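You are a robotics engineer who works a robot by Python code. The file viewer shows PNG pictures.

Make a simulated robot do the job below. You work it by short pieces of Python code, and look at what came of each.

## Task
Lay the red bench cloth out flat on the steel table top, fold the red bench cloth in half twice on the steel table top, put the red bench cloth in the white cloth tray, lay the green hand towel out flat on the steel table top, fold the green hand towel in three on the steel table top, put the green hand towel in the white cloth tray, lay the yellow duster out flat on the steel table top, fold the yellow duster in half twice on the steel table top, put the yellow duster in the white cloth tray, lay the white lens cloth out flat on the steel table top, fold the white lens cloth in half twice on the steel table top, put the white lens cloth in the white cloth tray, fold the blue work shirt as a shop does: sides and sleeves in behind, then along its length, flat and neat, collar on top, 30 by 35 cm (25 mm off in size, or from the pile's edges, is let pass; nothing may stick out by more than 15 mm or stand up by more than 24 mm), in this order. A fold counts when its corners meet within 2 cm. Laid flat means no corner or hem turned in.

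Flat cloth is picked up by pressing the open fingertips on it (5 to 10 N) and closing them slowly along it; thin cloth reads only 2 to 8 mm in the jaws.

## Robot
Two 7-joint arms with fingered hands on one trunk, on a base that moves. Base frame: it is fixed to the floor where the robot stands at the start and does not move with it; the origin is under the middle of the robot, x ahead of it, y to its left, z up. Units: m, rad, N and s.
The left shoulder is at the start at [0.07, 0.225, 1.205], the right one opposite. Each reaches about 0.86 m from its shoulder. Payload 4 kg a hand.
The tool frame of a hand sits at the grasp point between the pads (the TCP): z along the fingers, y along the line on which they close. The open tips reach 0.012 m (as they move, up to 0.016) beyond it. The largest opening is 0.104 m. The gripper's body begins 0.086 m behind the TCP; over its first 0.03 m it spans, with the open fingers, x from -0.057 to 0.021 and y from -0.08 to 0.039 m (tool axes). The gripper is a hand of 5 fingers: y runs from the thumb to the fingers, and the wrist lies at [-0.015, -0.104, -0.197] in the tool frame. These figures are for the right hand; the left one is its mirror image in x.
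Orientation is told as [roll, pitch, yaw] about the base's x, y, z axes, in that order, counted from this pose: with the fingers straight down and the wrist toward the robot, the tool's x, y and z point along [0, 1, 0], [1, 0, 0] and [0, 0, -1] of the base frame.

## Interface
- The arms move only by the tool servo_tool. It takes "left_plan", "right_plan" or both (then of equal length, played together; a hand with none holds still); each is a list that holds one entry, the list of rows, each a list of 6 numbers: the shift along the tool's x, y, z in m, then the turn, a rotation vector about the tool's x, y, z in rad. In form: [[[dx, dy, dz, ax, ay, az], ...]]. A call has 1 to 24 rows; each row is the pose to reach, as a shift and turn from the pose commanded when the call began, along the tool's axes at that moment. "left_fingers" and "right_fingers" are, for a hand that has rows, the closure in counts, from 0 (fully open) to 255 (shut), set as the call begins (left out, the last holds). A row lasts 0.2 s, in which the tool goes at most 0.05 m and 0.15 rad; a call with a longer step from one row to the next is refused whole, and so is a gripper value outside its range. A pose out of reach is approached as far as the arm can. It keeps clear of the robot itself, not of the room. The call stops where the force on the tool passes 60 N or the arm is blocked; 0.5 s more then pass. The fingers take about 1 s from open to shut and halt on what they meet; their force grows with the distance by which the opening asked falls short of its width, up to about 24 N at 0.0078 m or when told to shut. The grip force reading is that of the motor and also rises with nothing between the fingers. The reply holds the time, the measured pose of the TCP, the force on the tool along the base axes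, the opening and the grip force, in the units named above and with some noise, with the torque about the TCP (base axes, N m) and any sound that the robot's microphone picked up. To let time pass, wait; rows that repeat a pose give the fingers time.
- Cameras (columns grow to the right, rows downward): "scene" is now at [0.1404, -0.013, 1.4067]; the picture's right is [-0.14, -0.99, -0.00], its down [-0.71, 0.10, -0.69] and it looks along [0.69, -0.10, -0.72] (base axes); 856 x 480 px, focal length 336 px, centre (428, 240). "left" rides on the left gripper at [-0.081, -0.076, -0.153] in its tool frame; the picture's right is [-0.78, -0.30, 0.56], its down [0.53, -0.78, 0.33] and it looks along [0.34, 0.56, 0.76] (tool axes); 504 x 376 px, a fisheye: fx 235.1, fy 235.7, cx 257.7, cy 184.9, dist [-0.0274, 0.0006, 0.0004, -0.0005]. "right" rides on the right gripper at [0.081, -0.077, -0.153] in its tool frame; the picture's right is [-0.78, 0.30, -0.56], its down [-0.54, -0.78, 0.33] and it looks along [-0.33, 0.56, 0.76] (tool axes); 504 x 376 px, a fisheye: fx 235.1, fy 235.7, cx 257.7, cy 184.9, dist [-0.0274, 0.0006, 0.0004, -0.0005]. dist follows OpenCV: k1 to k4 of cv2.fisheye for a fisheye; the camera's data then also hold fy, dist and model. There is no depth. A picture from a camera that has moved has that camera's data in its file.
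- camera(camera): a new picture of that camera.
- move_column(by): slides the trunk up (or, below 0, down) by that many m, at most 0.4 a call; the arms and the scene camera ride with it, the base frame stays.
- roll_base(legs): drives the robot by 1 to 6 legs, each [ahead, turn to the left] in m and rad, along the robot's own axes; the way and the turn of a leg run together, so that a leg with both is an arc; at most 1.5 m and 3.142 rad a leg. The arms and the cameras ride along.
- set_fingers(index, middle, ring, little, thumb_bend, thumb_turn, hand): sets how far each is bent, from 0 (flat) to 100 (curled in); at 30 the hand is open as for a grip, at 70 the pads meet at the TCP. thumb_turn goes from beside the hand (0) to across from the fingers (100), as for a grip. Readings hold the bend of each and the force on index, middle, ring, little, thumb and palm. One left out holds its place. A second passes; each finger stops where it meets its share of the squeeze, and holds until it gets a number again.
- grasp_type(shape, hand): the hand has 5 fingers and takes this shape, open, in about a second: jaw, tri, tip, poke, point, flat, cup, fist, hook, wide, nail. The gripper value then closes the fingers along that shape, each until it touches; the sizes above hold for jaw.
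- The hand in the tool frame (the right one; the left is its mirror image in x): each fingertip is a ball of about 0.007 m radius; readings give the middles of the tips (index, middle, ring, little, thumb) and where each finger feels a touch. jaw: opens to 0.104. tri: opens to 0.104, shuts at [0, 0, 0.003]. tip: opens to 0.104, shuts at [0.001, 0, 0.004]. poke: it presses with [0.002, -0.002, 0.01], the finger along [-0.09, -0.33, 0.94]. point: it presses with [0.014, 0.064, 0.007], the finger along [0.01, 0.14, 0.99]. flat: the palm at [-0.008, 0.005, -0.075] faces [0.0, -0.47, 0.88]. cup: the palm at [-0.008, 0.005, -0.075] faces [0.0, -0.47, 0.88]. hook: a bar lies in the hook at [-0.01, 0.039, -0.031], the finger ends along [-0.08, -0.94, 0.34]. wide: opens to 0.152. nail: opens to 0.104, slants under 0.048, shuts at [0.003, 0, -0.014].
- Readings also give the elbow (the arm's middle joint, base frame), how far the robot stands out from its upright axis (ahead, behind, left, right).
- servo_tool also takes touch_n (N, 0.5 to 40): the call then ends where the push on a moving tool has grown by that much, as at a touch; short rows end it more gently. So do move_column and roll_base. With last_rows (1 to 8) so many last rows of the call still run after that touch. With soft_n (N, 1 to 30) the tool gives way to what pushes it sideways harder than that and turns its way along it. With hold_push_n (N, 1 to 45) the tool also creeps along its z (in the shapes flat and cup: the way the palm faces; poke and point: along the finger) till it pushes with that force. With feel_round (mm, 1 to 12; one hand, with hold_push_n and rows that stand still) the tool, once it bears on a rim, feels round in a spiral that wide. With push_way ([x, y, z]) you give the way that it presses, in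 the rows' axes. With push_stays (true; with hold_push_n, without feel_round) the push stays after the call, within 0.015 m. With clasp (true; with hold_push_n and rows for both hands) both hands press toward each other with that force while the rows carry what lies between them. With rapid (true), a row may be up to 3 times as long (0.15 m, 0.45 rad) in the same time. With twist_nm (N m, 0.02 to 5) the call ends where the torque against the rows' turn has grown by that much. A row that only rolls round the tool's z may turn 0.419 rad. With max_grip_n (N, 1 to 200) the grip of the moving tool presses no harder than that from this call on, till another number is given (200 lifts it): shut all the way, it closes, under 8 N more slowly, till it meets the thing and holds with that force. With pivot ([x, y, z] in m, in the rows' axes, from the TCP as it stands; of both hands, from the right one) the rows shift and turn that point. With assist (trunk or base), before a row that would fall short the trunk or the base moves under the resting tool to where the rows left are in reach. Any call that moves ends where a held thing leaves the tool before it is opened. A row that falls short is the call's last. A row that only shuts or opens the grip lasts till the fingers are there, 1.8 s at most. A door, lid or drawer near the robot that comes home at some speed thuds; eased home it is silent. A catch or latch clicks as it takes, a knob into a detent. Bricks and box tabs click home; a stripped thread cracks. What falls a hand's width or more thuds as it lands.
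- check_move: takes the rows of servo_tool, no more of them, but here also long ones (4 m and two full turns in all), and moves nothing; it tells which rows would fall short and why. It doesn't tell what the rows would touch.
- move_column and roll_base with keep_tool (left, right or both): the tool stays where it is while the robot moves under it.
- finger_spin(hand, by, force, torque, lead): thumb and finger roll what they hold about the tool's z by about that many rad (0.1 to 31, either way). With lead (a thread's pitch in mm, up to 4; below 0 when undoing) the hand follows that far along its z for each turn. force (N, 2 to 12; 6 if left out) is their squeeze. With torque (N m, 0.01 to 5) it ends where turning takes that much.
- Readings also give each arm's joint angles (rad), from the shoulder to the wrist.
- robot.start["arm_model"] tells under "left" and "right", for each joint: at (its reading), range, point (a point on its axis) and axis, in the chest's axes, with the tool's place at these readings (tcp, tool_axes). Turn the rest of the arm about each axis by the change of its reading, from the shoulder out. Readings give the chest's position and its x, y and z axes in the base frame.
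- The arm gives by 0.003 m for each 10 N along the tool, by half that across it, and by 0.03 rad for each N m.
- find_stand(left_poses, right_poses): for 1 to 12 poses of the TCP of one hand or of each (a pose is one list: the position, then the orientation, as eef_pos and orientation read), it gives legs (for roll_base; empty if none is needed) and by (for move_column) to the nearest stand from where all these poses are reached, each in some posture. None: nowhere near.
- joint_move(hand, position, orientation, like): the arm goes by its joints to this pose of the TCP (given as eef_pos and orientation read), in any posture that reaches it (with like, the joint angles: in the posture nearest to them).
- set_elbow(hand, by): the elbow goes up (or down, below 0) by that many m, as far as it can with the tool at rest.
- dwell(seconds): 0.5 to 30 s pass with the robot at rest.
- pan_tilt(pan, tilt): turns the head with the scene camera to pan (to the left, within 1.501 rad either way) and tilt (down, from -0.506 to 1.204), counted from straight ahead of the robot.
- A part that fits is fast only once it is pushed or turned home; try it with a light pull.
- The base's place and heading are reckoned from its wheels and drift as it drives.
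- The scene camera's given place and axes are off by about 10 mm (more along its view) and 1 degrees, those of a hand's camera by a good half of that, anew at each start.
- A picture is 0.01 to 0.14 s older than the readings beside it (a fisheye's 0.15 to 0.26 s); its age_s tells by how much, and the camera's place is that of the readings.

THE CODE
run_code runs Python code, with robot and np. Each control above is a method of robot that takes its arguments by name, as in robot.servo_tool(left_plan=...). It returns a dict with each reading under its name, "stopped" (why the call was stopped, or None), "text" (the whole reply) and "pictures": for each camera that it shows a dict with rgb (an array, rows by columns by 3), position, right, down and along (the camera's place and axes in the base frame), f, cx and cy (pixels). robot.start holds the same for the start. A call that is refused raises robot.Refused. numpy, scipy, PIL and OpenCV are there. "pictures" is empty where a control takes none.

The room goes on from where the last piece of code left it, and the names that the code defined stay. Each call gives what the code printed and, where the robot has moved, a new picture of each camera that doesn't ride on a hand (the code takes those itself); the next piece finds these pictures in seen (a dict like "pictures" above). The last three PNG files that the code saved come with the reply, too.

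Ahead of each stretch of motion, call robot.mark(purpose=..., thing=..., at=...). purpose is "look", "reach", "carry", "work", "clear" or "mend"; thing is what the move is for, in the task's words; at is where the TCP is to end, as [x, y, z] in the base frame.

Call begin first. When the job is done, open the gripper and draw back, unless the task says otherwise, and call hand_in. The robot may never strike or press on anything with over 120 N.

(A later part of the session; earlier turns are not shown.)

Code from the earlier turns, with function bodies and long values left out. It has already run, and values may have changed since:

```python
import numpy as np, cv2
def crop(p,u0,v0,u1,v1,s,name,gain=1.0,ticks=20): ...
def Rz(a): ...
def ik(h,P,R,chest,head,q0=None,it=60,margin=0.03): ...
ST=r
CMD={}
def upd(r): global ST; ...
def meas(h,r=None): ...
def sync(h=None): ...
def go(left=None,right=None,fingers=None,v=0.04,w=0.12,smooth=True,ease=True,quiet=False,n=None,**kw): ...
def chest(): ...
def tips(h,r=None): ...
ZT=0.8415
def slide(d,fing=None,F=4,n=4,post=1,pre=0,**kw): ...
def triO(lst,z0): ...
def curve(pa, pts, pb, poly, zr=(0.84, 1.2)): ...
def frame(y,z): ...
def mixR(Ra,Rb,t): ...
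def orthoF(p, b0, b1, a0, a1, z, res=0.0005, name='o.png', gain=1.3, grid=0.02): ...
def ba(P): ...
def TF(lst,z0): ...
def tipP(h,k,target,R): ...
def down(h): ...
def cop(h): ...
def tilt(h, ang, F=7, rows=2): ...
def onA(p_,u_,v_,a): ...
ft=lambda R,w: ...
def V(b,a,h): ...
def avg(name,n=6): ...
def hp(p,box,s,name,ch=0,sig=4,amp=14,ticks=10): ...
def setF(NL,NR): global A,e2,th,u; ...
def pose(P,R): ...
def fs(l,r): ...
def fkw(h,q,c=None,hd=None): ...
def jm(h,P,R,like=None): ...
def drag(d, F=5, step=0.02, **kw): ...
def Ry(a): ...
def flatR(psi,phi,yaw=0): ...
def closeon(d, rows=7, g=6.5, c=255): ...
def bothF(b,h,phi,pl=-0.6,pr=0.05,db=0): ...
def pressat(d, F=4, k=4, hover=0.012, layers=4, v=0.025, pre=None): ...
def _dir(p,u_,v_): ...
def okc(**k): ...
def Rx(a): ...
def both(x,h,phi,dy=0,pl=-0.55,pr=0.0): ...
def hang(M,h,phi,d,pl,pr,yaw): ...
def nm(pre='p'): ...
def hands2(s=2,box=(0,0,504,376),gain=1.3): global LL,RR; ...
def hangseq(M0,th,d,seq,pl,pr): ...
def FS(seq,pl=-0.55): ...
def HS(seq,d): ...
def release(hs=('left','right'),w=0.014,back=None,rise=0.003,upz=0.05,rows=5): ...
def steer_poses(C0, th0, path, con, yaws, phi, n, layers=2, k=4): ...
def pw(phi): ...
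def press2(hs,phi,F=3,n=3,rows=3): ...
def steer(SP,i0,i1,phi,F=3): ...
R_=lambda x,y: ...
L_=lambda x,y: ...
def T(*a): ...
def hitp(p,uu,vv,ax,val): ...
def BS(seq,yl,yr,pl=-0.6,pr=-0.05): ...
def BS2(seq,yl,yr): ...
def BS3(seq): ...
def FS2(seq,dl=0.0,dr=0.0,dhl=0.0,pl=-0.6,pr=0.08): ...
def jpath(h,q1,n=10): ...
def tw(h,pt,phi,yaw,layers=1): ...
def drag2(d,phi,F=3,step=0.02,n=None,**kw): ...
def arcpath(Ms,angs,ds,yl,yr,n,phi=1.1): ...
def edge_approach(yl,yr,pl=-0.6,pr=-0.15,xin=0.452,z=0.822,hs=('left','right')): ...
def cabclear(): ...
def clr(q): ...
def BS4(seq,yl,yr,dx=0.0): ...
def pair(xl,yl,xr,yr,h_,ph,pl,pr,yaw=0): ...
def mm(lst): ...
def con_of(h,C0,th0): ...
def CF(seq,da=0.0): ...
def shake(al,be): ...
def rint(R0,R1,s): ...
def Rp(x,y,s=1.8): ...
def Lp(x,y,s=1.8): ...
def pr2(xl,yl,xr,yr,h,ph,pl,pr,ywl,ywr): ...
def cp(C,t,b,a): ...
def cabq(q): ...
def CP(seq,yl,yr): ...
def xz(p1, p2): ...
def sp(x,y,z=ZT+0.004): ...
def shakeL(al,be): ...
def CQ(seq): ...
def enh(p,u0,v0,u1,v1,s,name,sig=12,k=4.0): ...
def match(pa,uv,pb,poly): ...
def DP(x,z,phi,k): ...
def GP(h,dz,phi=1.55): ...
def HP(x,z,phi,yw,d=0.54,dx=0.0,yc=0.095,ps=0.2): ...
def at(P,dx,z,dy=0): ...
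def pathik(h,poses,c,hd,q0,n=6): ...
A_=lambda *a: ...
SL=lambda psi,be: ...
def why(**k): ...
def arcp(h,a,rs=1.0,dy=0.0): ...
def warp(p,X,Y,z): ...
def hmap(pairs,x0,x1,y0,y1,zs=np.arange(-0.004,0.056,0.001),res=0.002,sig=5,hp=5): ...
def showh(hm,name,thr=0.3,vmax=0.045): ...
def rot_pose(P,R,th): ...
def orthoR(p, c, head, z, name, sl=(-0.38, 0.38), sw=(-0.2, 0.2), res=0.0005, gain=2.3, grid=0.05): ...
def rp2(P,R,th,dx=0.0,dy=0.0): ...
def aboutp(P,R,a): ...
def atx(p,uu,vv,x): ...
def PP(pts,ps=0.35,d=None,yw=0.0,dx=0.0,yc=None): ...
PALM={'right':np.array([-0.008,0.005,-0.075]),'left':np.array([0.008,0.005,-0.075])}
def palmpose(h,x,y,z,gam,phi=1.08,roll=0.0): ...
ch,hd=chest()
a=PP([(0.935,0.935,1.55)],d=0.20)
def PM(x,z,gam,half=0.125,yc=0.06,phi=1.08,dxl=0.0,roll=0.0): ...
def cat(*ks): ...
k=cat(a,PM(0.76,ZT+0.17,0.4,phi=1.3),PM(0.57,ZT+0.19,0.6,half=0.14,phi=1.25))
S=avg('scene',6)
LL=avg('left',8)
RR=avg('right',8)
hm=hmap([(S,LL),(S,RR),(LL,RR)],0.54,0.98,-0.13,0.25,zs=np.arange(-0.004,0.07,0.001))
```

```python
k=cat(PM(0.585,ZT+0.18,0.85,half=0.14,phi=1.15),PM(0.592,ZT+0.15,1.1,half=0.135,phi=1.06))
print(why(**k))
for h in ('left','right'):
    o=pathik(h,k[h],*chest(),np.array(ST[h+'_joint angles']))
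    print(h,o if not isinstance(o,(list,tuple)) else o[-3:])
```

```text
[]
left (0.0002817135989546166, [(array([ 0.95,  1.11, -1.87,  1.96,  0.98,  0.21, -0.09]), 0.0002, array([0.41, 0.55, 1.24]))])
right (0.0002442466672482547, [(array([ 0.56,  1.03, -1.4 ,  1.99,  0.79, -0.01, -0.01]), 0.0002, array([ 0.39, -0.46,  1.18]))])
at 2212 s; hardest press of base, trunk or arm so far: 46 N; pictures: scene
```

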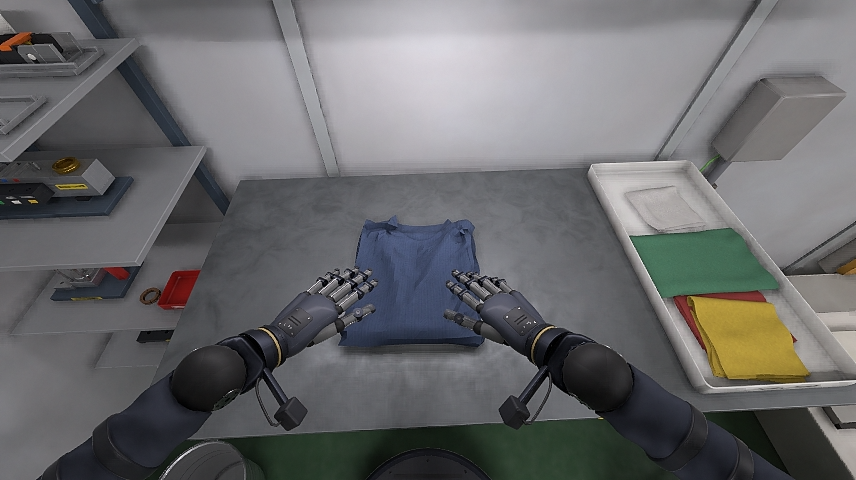

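```python
upd(robot.move_column(by=-0.09)); sync()
k=cat(PM(0.585,ZT+0.085,0.85,half=0.14,phi=1.15),PM(0.592,ZT+0.06,1.05,half=0.135,phi=1.06))
print(why(**k))
if okc(**k):
    go(**k,v=0.025,w=0.09)
    for h in ('left','right'): print(np.round(tips(h),3),np.round(ST[h+'_joint angles'],2))
hands2(s=1.8,gain=1.8)
```

```text
[]
left p [0.6029, 0.1637, 0.8324] o [-0.002, -0.514, -1.044] F [1.1, 1.1, 0.7] w 0.0961 gf 0.1 ff [0.0, 0.0, 0.0, 0.0, 0.0, 0.0] el [0.3867, 0.5495, 1.1317]
right p [0.6002, -0.0439, 0.8334] o [0.001, -0.512, 1.047] F [-0.1, -0.1, 0.1] w 0.0961 gf 0.1 ff [0.0, 0.0, 0.0, 0.1, 0.1, 0.0] el [0.3644, -0.4555, 1.0735]
t 2215.9 stopped None 
[[0.629 0.096 0.901]
 [0.654 0.098 0.901]
 [0.667 0.116 0.9  ]
 [0.675 0.149 0.9  ]
 [0.58  0.121 0.901]] [ 0.77  1.13 -1.67  1.98  1.06  0.16 -0.2 ]
[[ 0.627  0.023  0.903]
 [ 0.652  0.022  0.903]
 [ 0.665  0.003  0.902]
 [ 0.672 -0.029  0.903]
 [ 0.579 -0.001  0.902]] [ 0.39  1.01 -1.22  2.01  0.7  -0.07  0.03]
at 2216 s; hardest press of base, trunk or arm so far: 46 N; pictures: scene, h761.png
```

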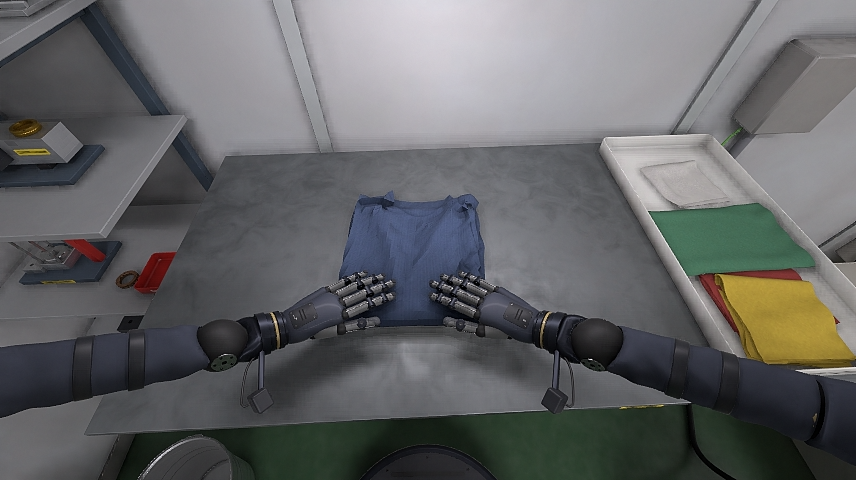

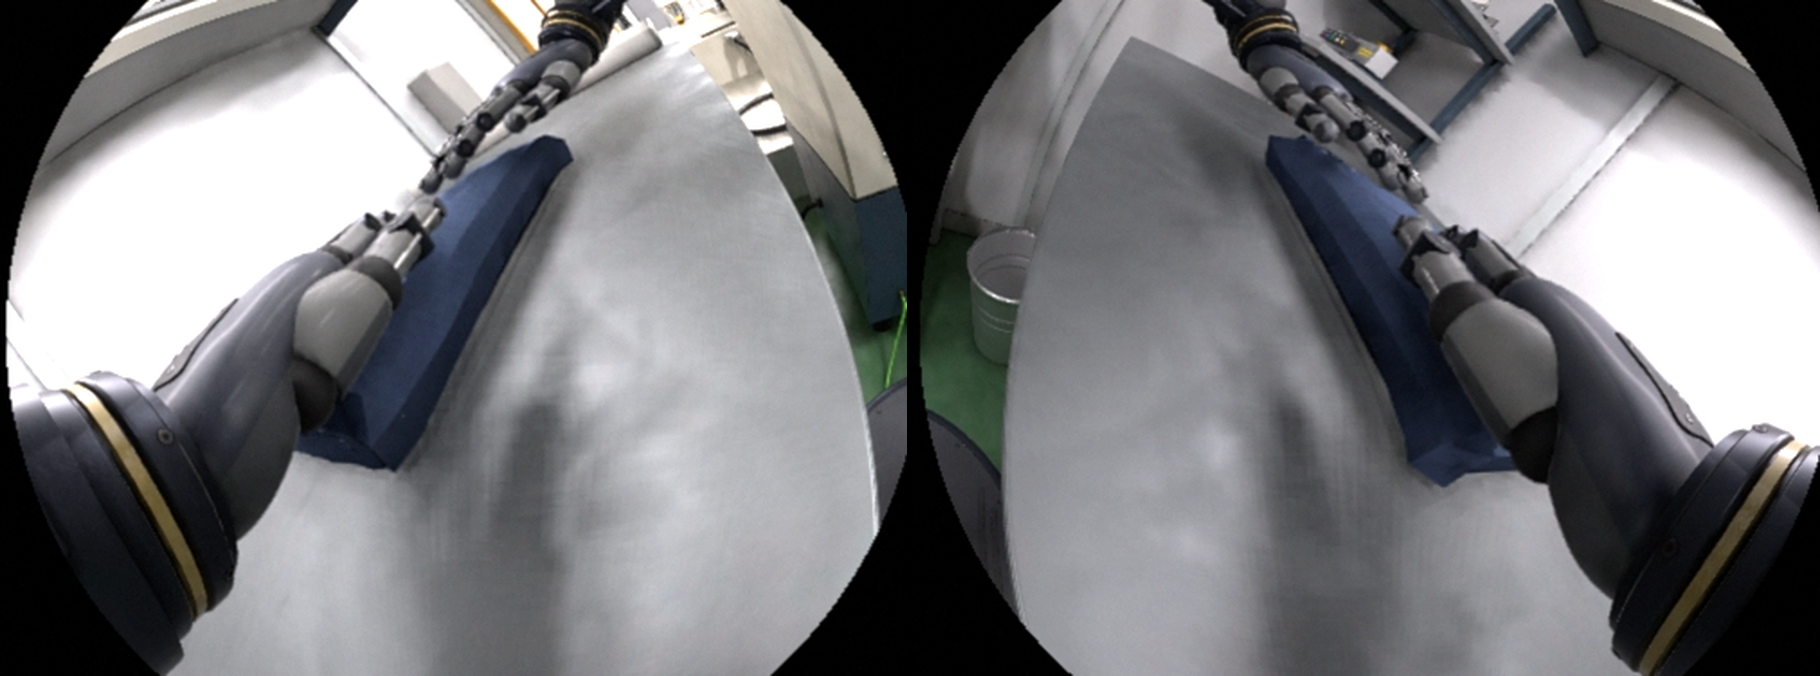

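```python
robot.mark(purpose='work',thing='blue work shirt',at=[0.575,0.15,0.79])
def palmz(h):
    P,R=meas(h); return P+R@PALM[h]
def pat(hs=('left','right'),F=12,n=8,**kw):
    a={h+'_plan':[[[0,0,0,0,0,0]]*n] for h in hs}
    upd(robot.servo_tool(hold_push_n=F,**a,**kw)); sync()
    for h in hs: print(h,'palm',np.round(palmz(h)-[0,0,ZT],4),'tipz',np.round(tips(h)[:,2]-ZT,4),'F',ST[h+'_force'],'ff',ST[h+'_finger forces'],ST['stopped'])
k=cat(PM(0.570,ZT+0.056,1.08,half=0.124,phi=1.06),PM(0.570,ZT+0.032,1.08,half=0.124,phi=1.06))
print(why(**k))
if okc(**k):
    go(**k,v=0.015,w=0.09,quiet=True)
    pat()
hands2(s=1.8,gain=2.2)
```

```text
[]
left palm [0.5692 0.184  0.016 ] tipz [0.0166 0.019  0.0193 0.0196 0.0171] F [0.4, -1.2, 7.5] ff [0.0, 0.0, 0.0, 0.0, 0.0, 0.0] None
right palm [ 0.568  -0.0638  0.018 ] tipz [0.0216 0.0236 0.0241 0.0218 0.0198] F [0.6, 0.2, 7.1] ff [0.0, 0.1, 0.0, 0.0, 0.0, 0.0] None
at 2220 s; hardest press of base, trunk or arm so far: 46 N; pictures: scene, h762.png
```

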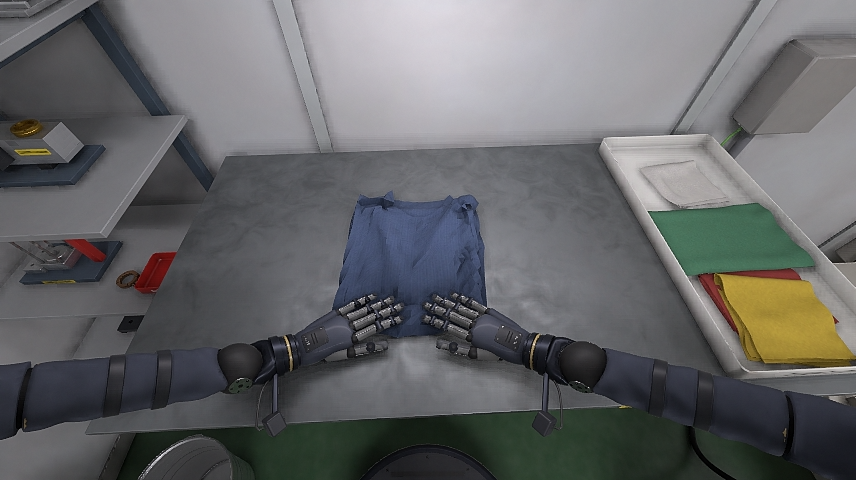

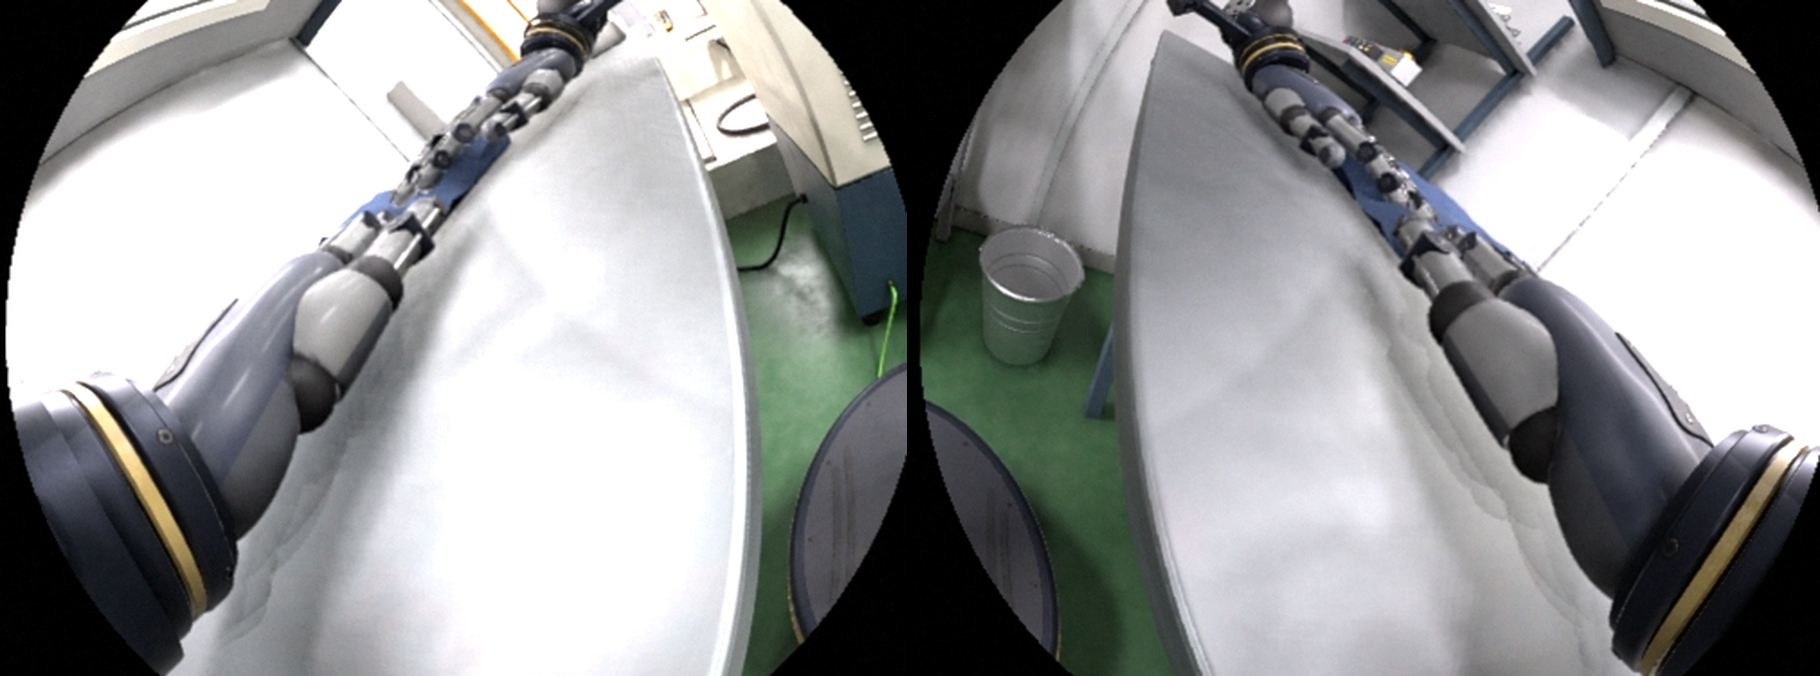

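```python
pat(F=15,n=8)
k=cat(PM(0.572,ZT+0.06,1.08,half=0.126,phi=1.08),PM(0.62,ZT+0.085,1.05,half=0.13,phi=1.08),PM(0.66,ZT+0.08,1.05,half=0.13,phi=1.08))
print(why(**k))
if okc(**k):
    go(**k,v=0.02,w=0.09,quiet=True)
hands2(s=1.8,gain=2.0)
S=avg('scene',3); crop(S,300,170,520,370,6,nm('c'),gain=1.8)
```

```text
left palm [0.5696 0.185  0.0114] tipz [0.016  0.0166 0.0169 0.0158 0.0131] F [1.2, 0.8, 16.0] ff [0.1, 0.0, 0.1, 0.1, 0.0, 0.0] None
right palm [ 0.5677 -0.0637  0.0146] tipz [0.0204 0.0219 0.021  0.0202 0.0175] F [0.6, 0.6, 14.2] ff [0.0, 0.0, 0.0, 0.0, 0.1, 0.0] None
[]
SHORT left 0.0132 0.045
SHORT right 0.0112 0.047
left p [0.6707, 0.1578, 0.8401] o [-0.018, -0.449, -1.043] F [0.7, 0.7, 0.3] w 0.0 gf 0.1 ff [0.0, 0.1, 0.0, 0.0, 0.0, 0.1] el [0.4616, 0.527, 1.1603]
right p [0.6703, -0.0391, 0.8419] o [0.01, -0.445, 1.052] F [-0.6, 0.4, 0.7] w 0.0 gf 0.0 ff [0.1, 0.0, 0.0, 0.0, 0.1, 0.0] el [0.4418, -0.4421, 1.1047]
t 2225.9 stopped None
at 2226 s; hardest press of base, trunk or arm so far: 46 N; pictures: scene, h763.png, c764.png
```

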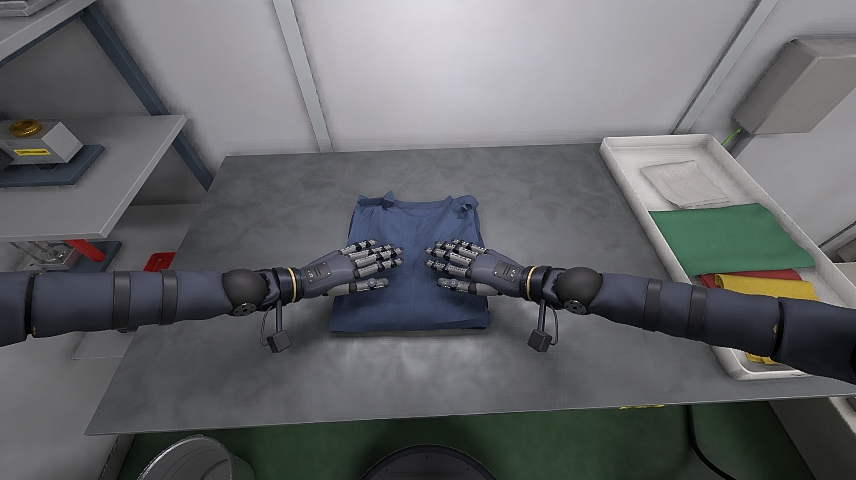

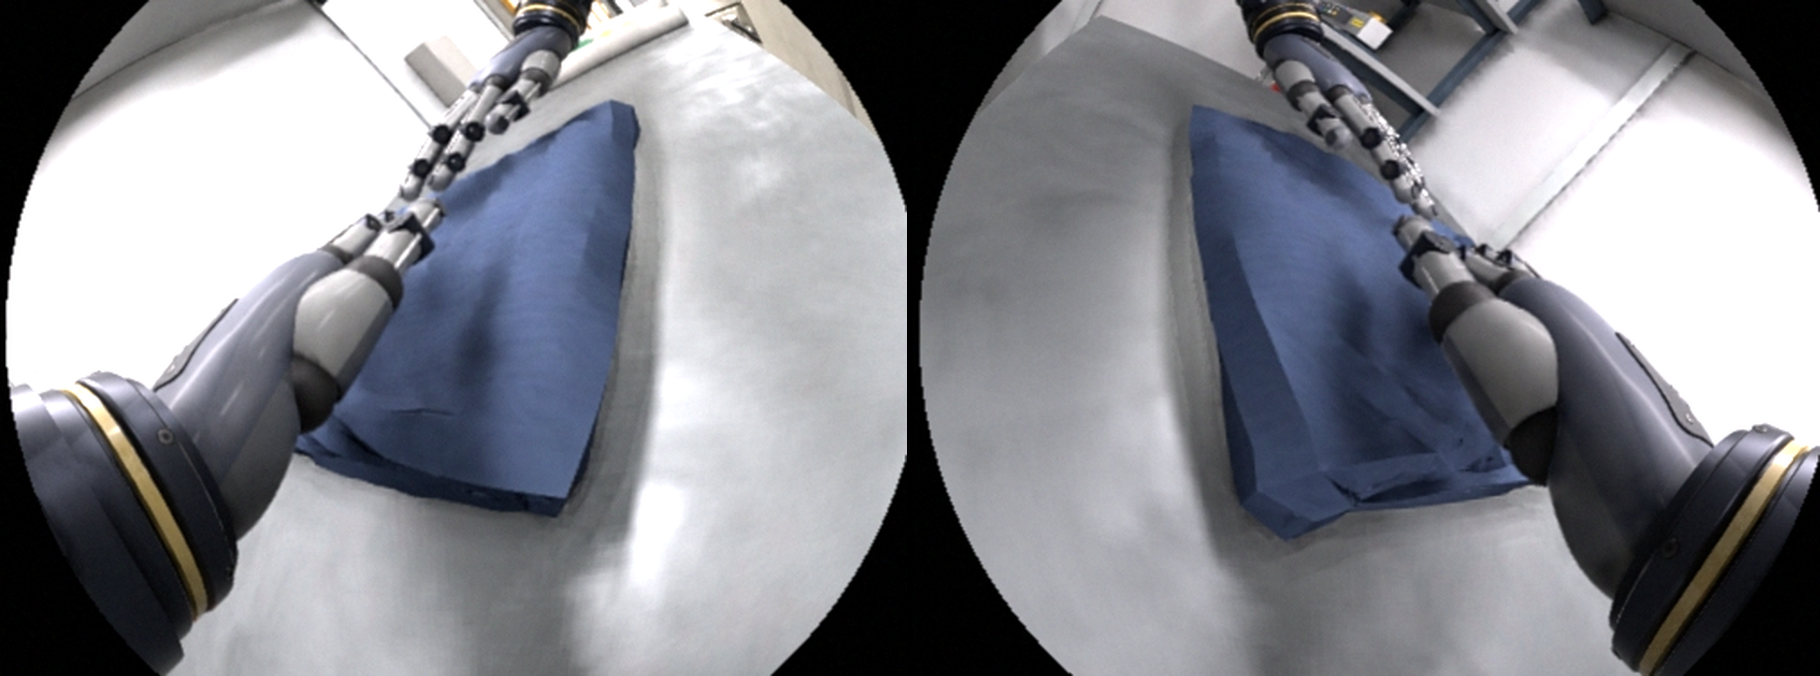

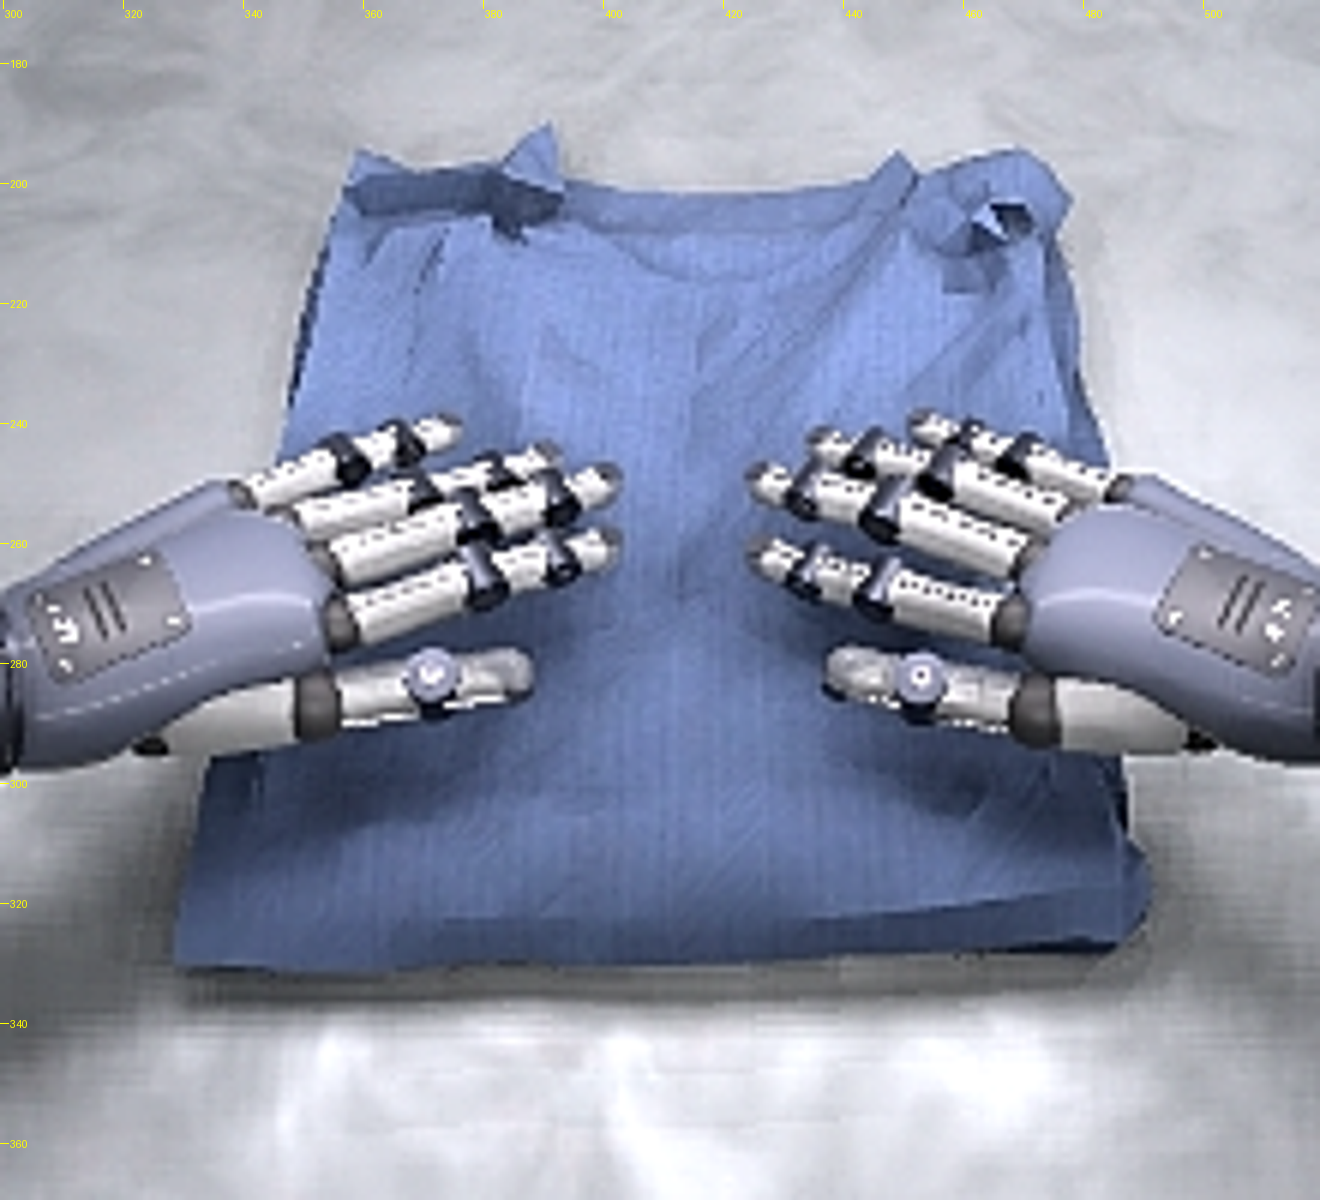

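```python
sync()
S=avg('scene',6);LL=avg('left',8);RR=avg('right',8)
hm=hmap([(S,LL),(S,RR),(LL,RR)],0.54,0.72,-0.13,0.25,zs=np.arange(-0.004,0.06,0.001))
showh(hm,nm('m'),vmax=0.06)
crop(LL,150,40,380,300,4,nm('c'),gain=2.4)
crop(RR,130,40,370,310,4,nm('c'),gain=2.6)
print('near-left');T((S,328.5,330.5),(LL,315,277),(RR,159,58))
print('near-right up');T((S,481,318),(LL,339,56),(RR,229,262))
print('near-right mid');T((S,486,326.5),(LL,352,59),(RR,192,273))
```

```text
near-left
[0.5827 0.2093 0.8593] [0.0018, 0.0028, 0.0045]
near-right up
[ 0.6018 -0.0695  0.8672] [0.0047, 0.0019, 0.0045]
near-right mid
[ 0.5882 -0.074   0.8562] [0.0009, 0.0011, 0.0002]
at 2226 s; hardest press of base, trunk or arm so far: 46 N; pictures: m765.png, c766.png, c767.png
```

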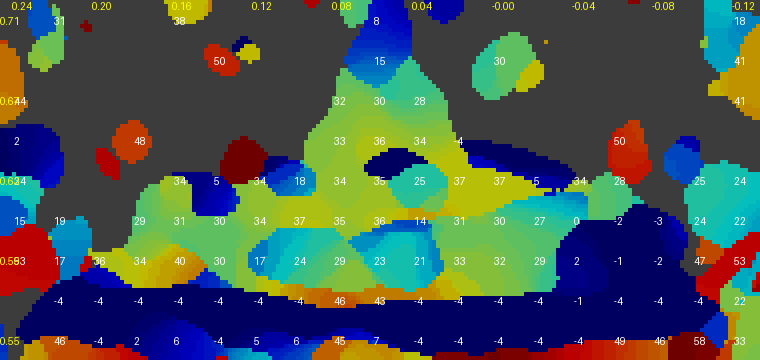

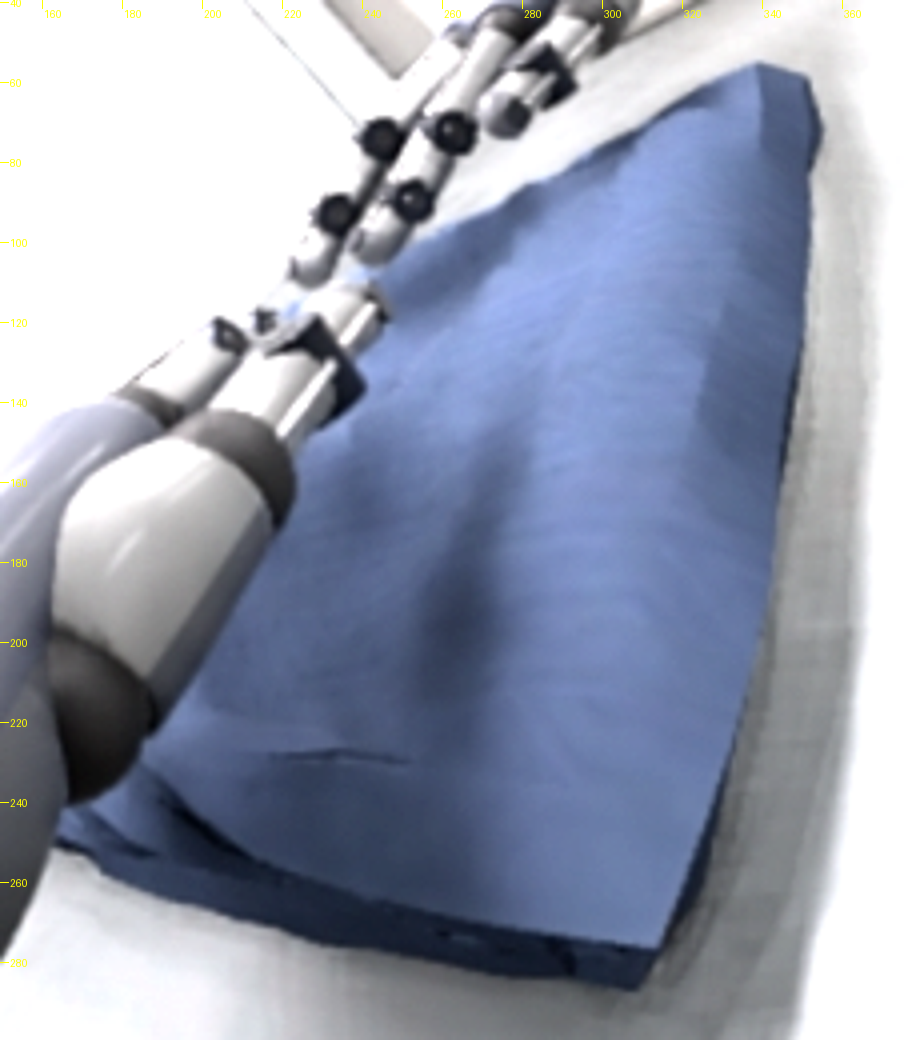

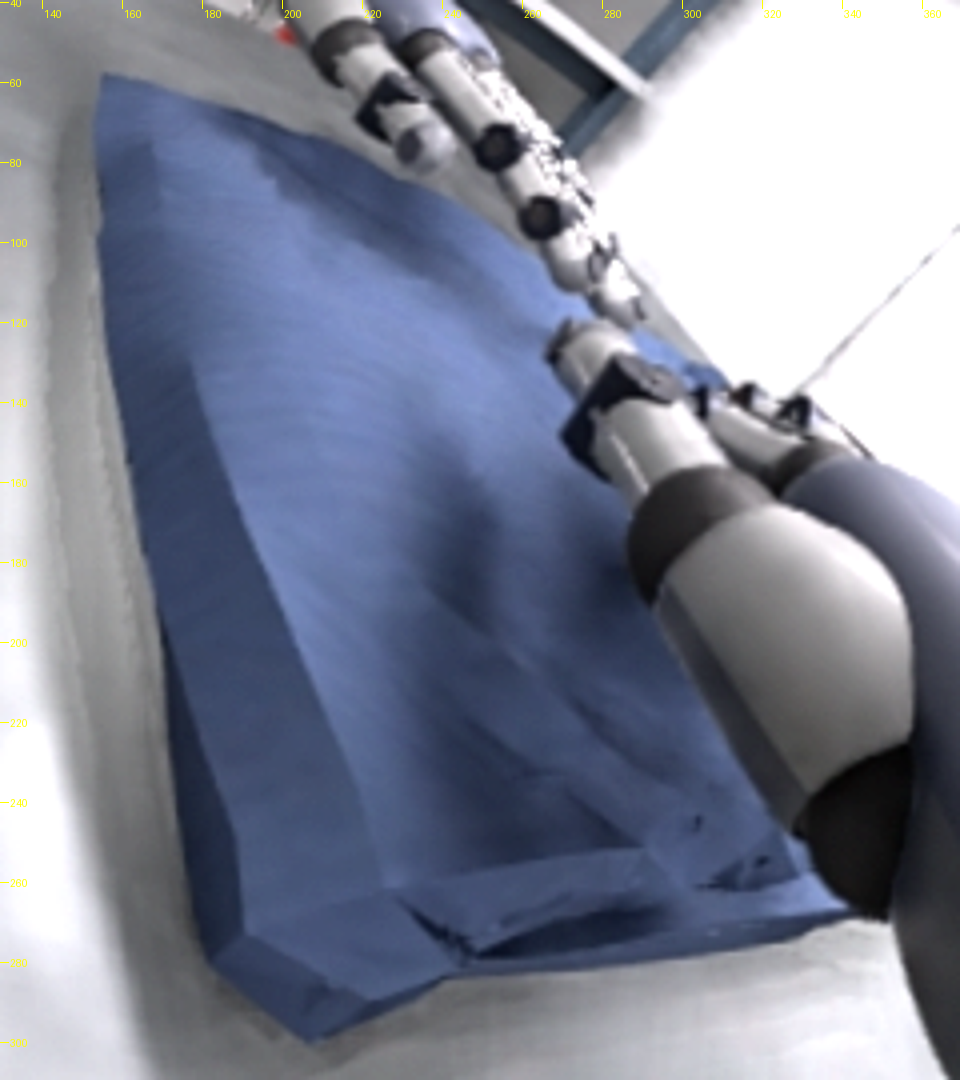

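```python
print(type(CMD), {h:type(CMD[h]) for h in CMD})
def pat(hs=('left','right'),F=18,n=14,**kw):
    old={h:(np.array(CMD[h][0]),np.array(CMD[h][1])) for h in hs}
    a={h+'_plan':[[[0,0,0,0,0,0]]*n] for h in hs}
    upd(robot.servo_tool(hold_push_n=F,**a,**kw))
    for h in hs:
        P,R=old[h]; nrm=R@np.array([0,-0.47,0.88]); f=ST[h+'_force'][2]
        dz=(palmz(h)[2]-0.0006*f)-(P+R@PALM[h])[2]
        CMD[h]=(P+nrm*dz/nrm[2],R)
        print(h,'palm',np.round(palmz(h)-[0,0,ZT],4),'tipz',np.round(tips(h)[:,2]-ZT,4),'F',ST[h+'_force'],ST['stopped'])
k=cat(PM(0.645,ZT+0.06,1.05,half=0.122,phi=1.11),PM(0.645,ZT+0.028,1.05,half=0.122,phi=1.11))
print(why(**k))
if okc(**k):
    go(**k,v=0.015,w=0.09,quiet=True)
    pat()
    k=cat(PM(0.647,ZT+0.06,1.05,half=0.124,phi=1.1),PM(0.69,ZT+0.075,1.02,half=0.124,phi=1.1),PM(0.73,ZT+0.07,1.0,half=0.122,phi=1.11))
    if okc(**k): go(**k,v=0.02,w=0.09,quiet=True)
sync()
S=avg('scene',6);LL=avg('left',8);RR=avg('right',8)
hm=hmap([(S,LL),(S,RR),(LL,RR)],0.54,0.78,-0.13,0.25,zs=np.arange(-0.004,0.06,0.001))
showh(hm,nm('m'),vmax=0.06)
hands2(s=1.8,gain=2.0)
```

```text
<class 'dict'> {'left': <class 'tuple'>, 'right': <class 'tuple'>}
[]
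left palm [0.6424 0.1837 0.0189] tipz [0.0174 0.0158 0.0176 0.0173 0.019 ] F [0.5, 1.9, 18.4] None
right palm [ 0.6437 -0.0634  0.0221] tipz [0.0218 0.0204 0.0216 0.0212 0.022 ] F [2.0, -1.0, 18.3] None
at 2234 s; hardest press of base, trunk or arm so far: 46 N; pictures: scene, m768.png, h769.png
```

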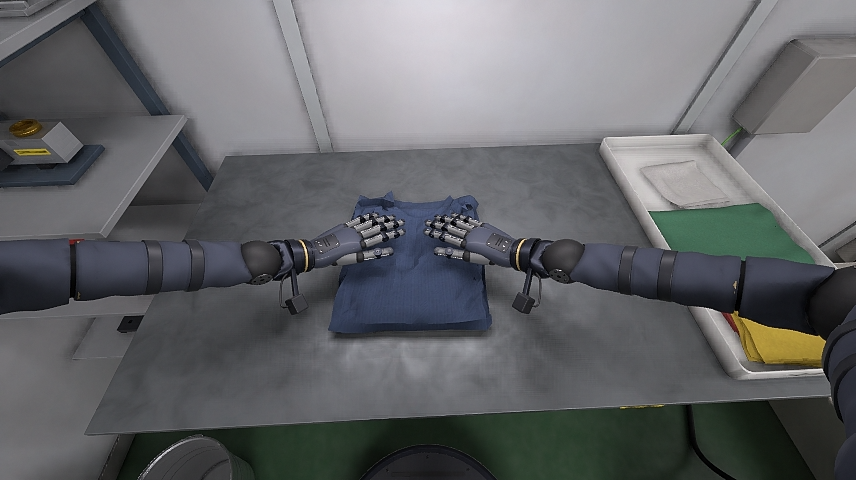

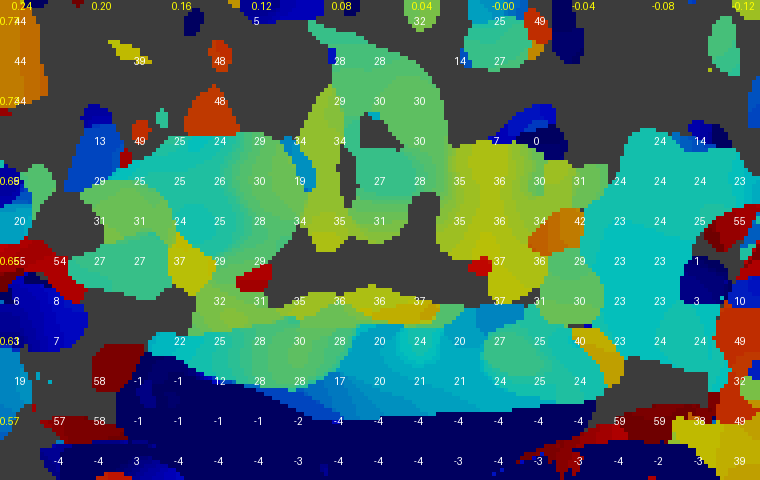

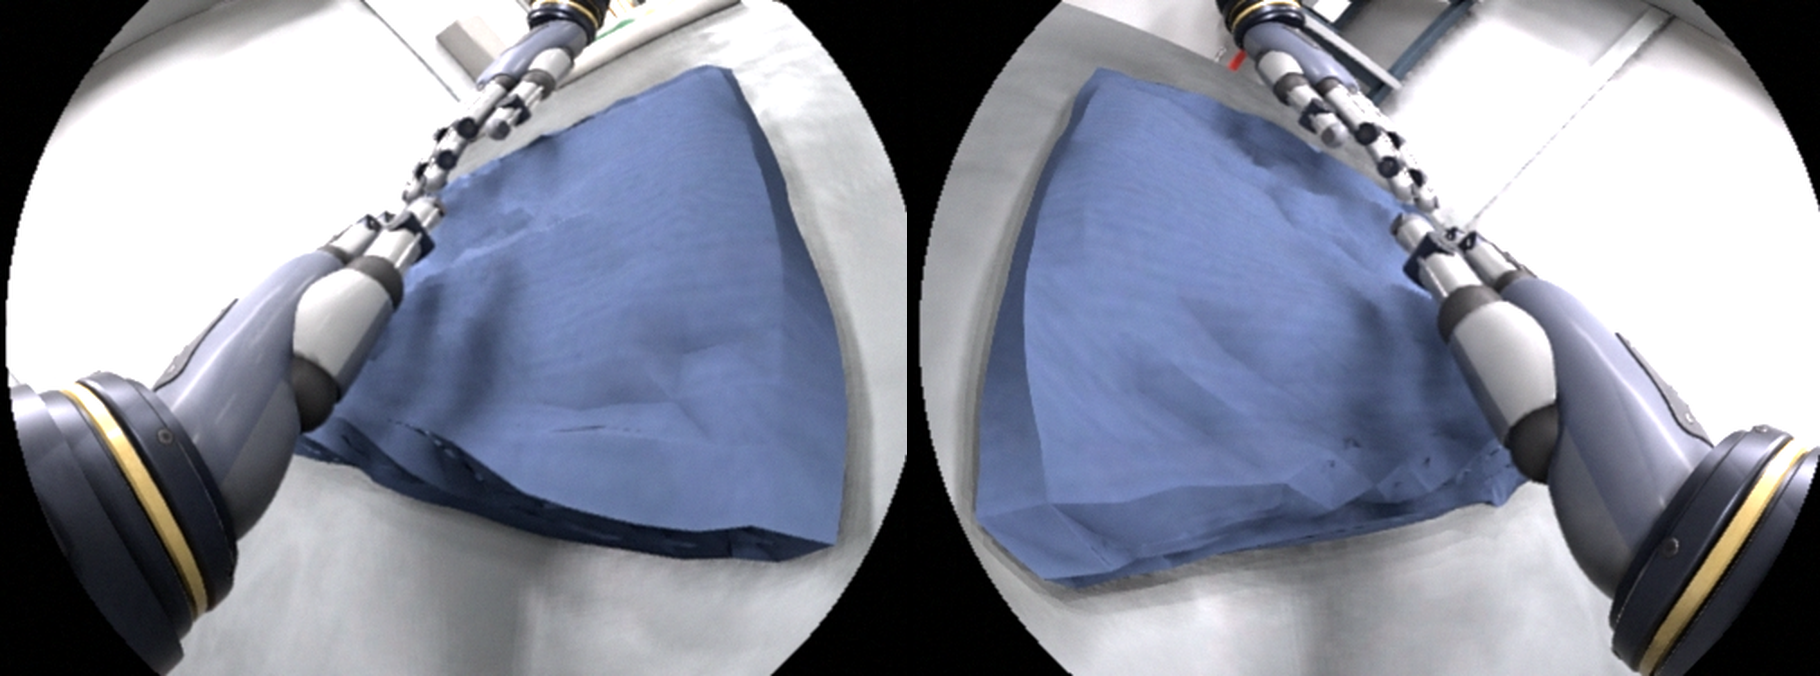

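```python
k=cat(PM(0.73,ZT+0.028,1.0,half=0.122,phi=1.11))
print(why(**k))
if okc(**k):
    go(**k,v=0.015,w=0.09,quiet=True)
    pat()
    k=cat(PM(0.732,ZT+0.06,1.0,half=0.124,phi=1.1),PM(0.77,ZT+0.08,0.9,half=0.13,phi=1.12),PM(0.81,ZT+0.08,0.8,half=0.135,phi=1.14))
    print(why(**k))
    if okc(**k): go(**k,v=0.02,w=0.09,quiet=True)
sync()
for h in ('left','right'): print(np.round(tips(h),3),np.round(ST[h+'_joint angles'],2),ST[h+'_elbow'])
S=avg('scene',6);LL=avg('left',8);RR=avg('right',8)
hm=hmap([(S,LL),(S,RR),(LL,RR)],0.56,0.86,-0.13,0.25,zs=np.arange(-0.004,0.06,0.001))
showh(hm,nm('m'),vmax=0.06)
hands2(s=1.8,gain=2.0)
```

```text
[]
left palm [0.7288 0.1829 0.0184] tipz [0.0155 0.0167 0.0198 0.0162 0.0184] F [1.5, 1.1, 17.6] None
right palm [ 0.728  -0.0615  0.0211] tipz [0.0212 0.0197 0.0192 0.0188 0.0215] F [0.6, -1.8, 17.8] None
[]
[[0.868 0.107 0.913]
 [0.891 0.116 0.912]
 [0.901 0.139 0.912]
 [0.899 0.172 0.913]
 [0.815 0.121 0.916]] [ 1.21  0.77 -1.86  1.45  1.05  0.06  0.28] [0.5102, 0.4805, 1.1536]
[[ 0.867  0.012  0.911]
 [ 0.891  0.005  0.91 ]
 [ 0.899 -0.017  0.91 ]
 [ 0.898 -0.052  0.913]
 [ 0.814 -0.002  0.916]] [ 0.94  0.72 -1.45  1.48  1.03 -0.16  0.1 ] [0.497, -0.388, 1.096]
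at 2242 s; hardest press of base, trunk or arm so far: 46 N; pictures: scene, m770.png, h771.png
```

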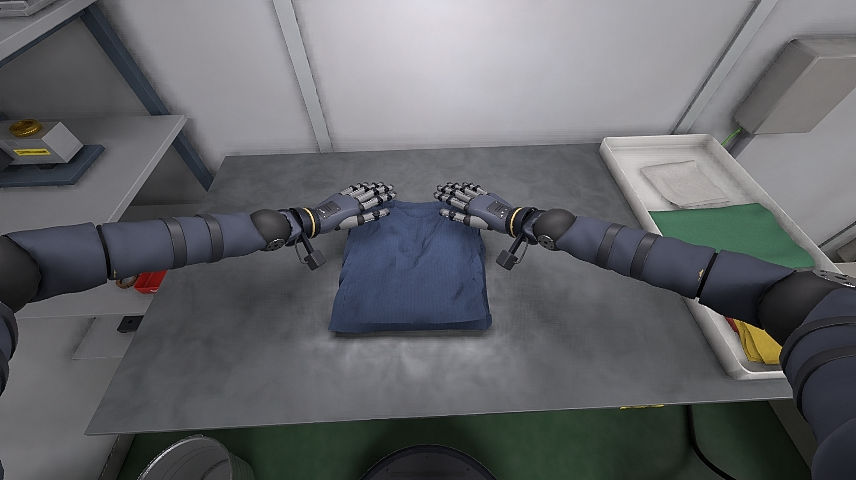

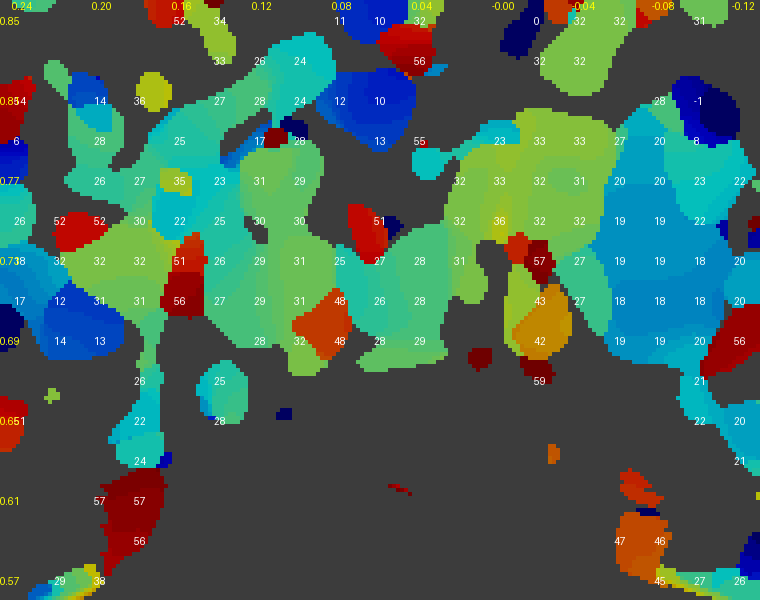

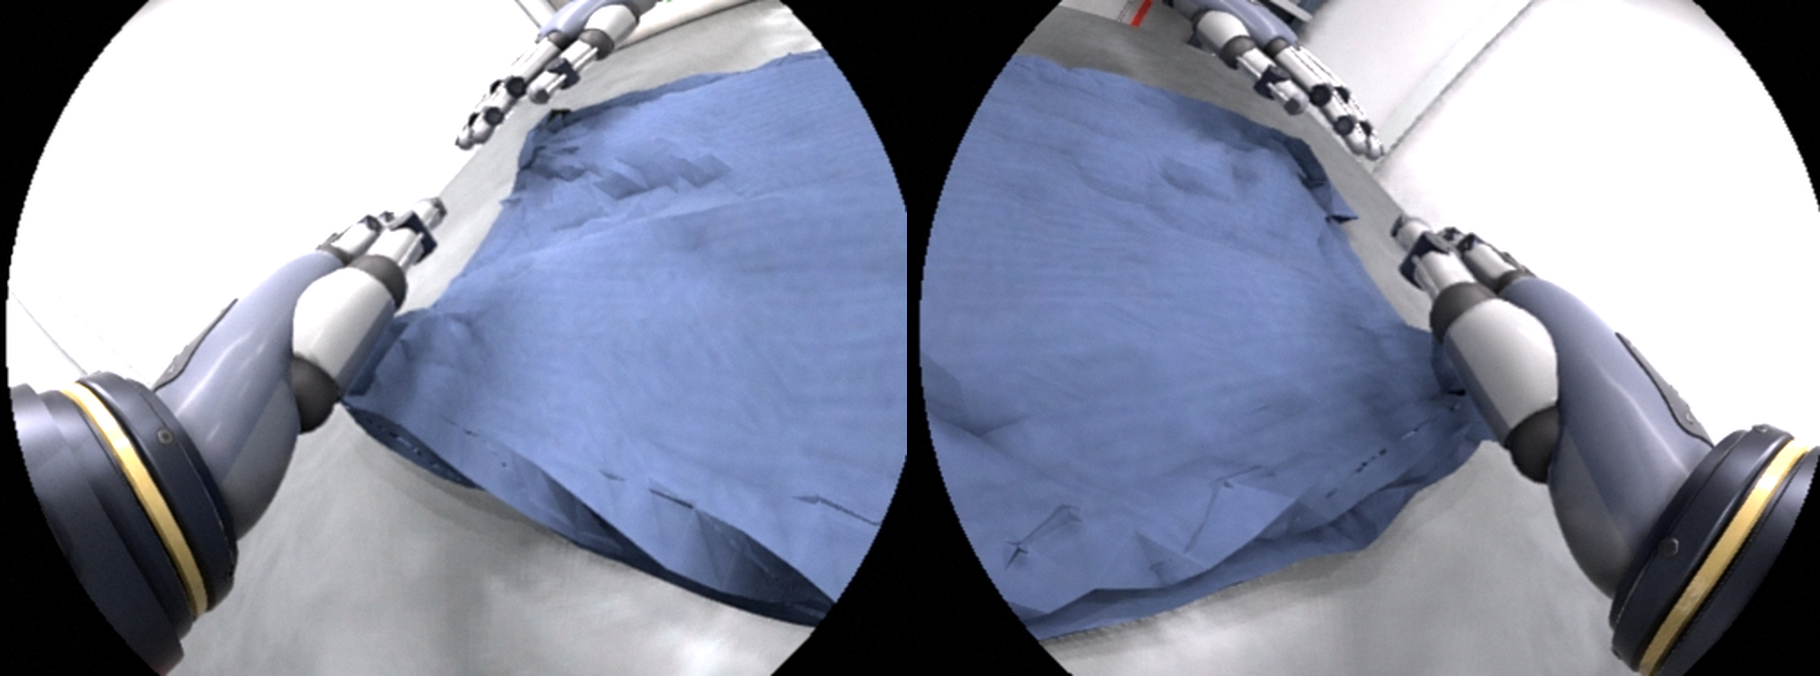

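```python
k=cat(PM(0.832,ZT+0.06,0.75,half=0.138,phi=1.13),PM(0.832,ZT+0.03,0.75,half=0.138,phi=1.13))
print(why(**k))
if okc(**k):
    go(**k,v=0.015,w=0.09,quiet=True)
    pat()
    k=cat(PM(0.832,ZT+0.065,0.75,half=0.14,phi=1.12),PM(0.78,ZT+0.12,0.72,half=0.15,phi=1.2),PM(0.68,ZT+0.14,0.7,half=0.16,phi=1.25))
    print(why(**k))
    if okc(**k): go(**k,v=0.025,w=0.09,quiet=True)
sync()
for h in ('left','right'): print(np.round(ST[h+'_joint angles'],2),ST[h+'_elbow'])
S=avg('scene',6);LL=avg('left',8);RR=avg('right',8)
hm=hmap([(S,LL),(S,RR),(LL,RR)],0.56,0.98,-0.13,0.25,zs=np.arange(-0.004,0.06,0.001))
showh(hm,nm('m'),vmax=0.06)
hands2(s=1.8,gain=2.0)
crop(S,300,160,520,360,6,nm('c'),gain=1.8)
```

```text
[]
left palm [0.8283 0.1973 0.0172] tipz [0.0138 0.0128 0.0116 0.0135 0.0177] F [-1.1, -0.4, 19.3] None
right palm [ 0.8306 -0.0774  0.0187] tipz [0.0137 0.0127 0.0134 0.0138 0.0182] F [1.5, -0.5, 17.1] None
[]
[ 0.72  1.13 -1.22  2.12  0.55 -0.48  0.6 ] [0.3895, 0.5531, 1.1337]
[ 0.53  0.96 -1.01  2.12  0.51 -0.65  0.53] [0.3954, -0.4476, 1.077]
at 2251 s; hardest press of base, trunk or arm so far: 46 N; pictures: scene, m772.png, h773.png, c774.png
```

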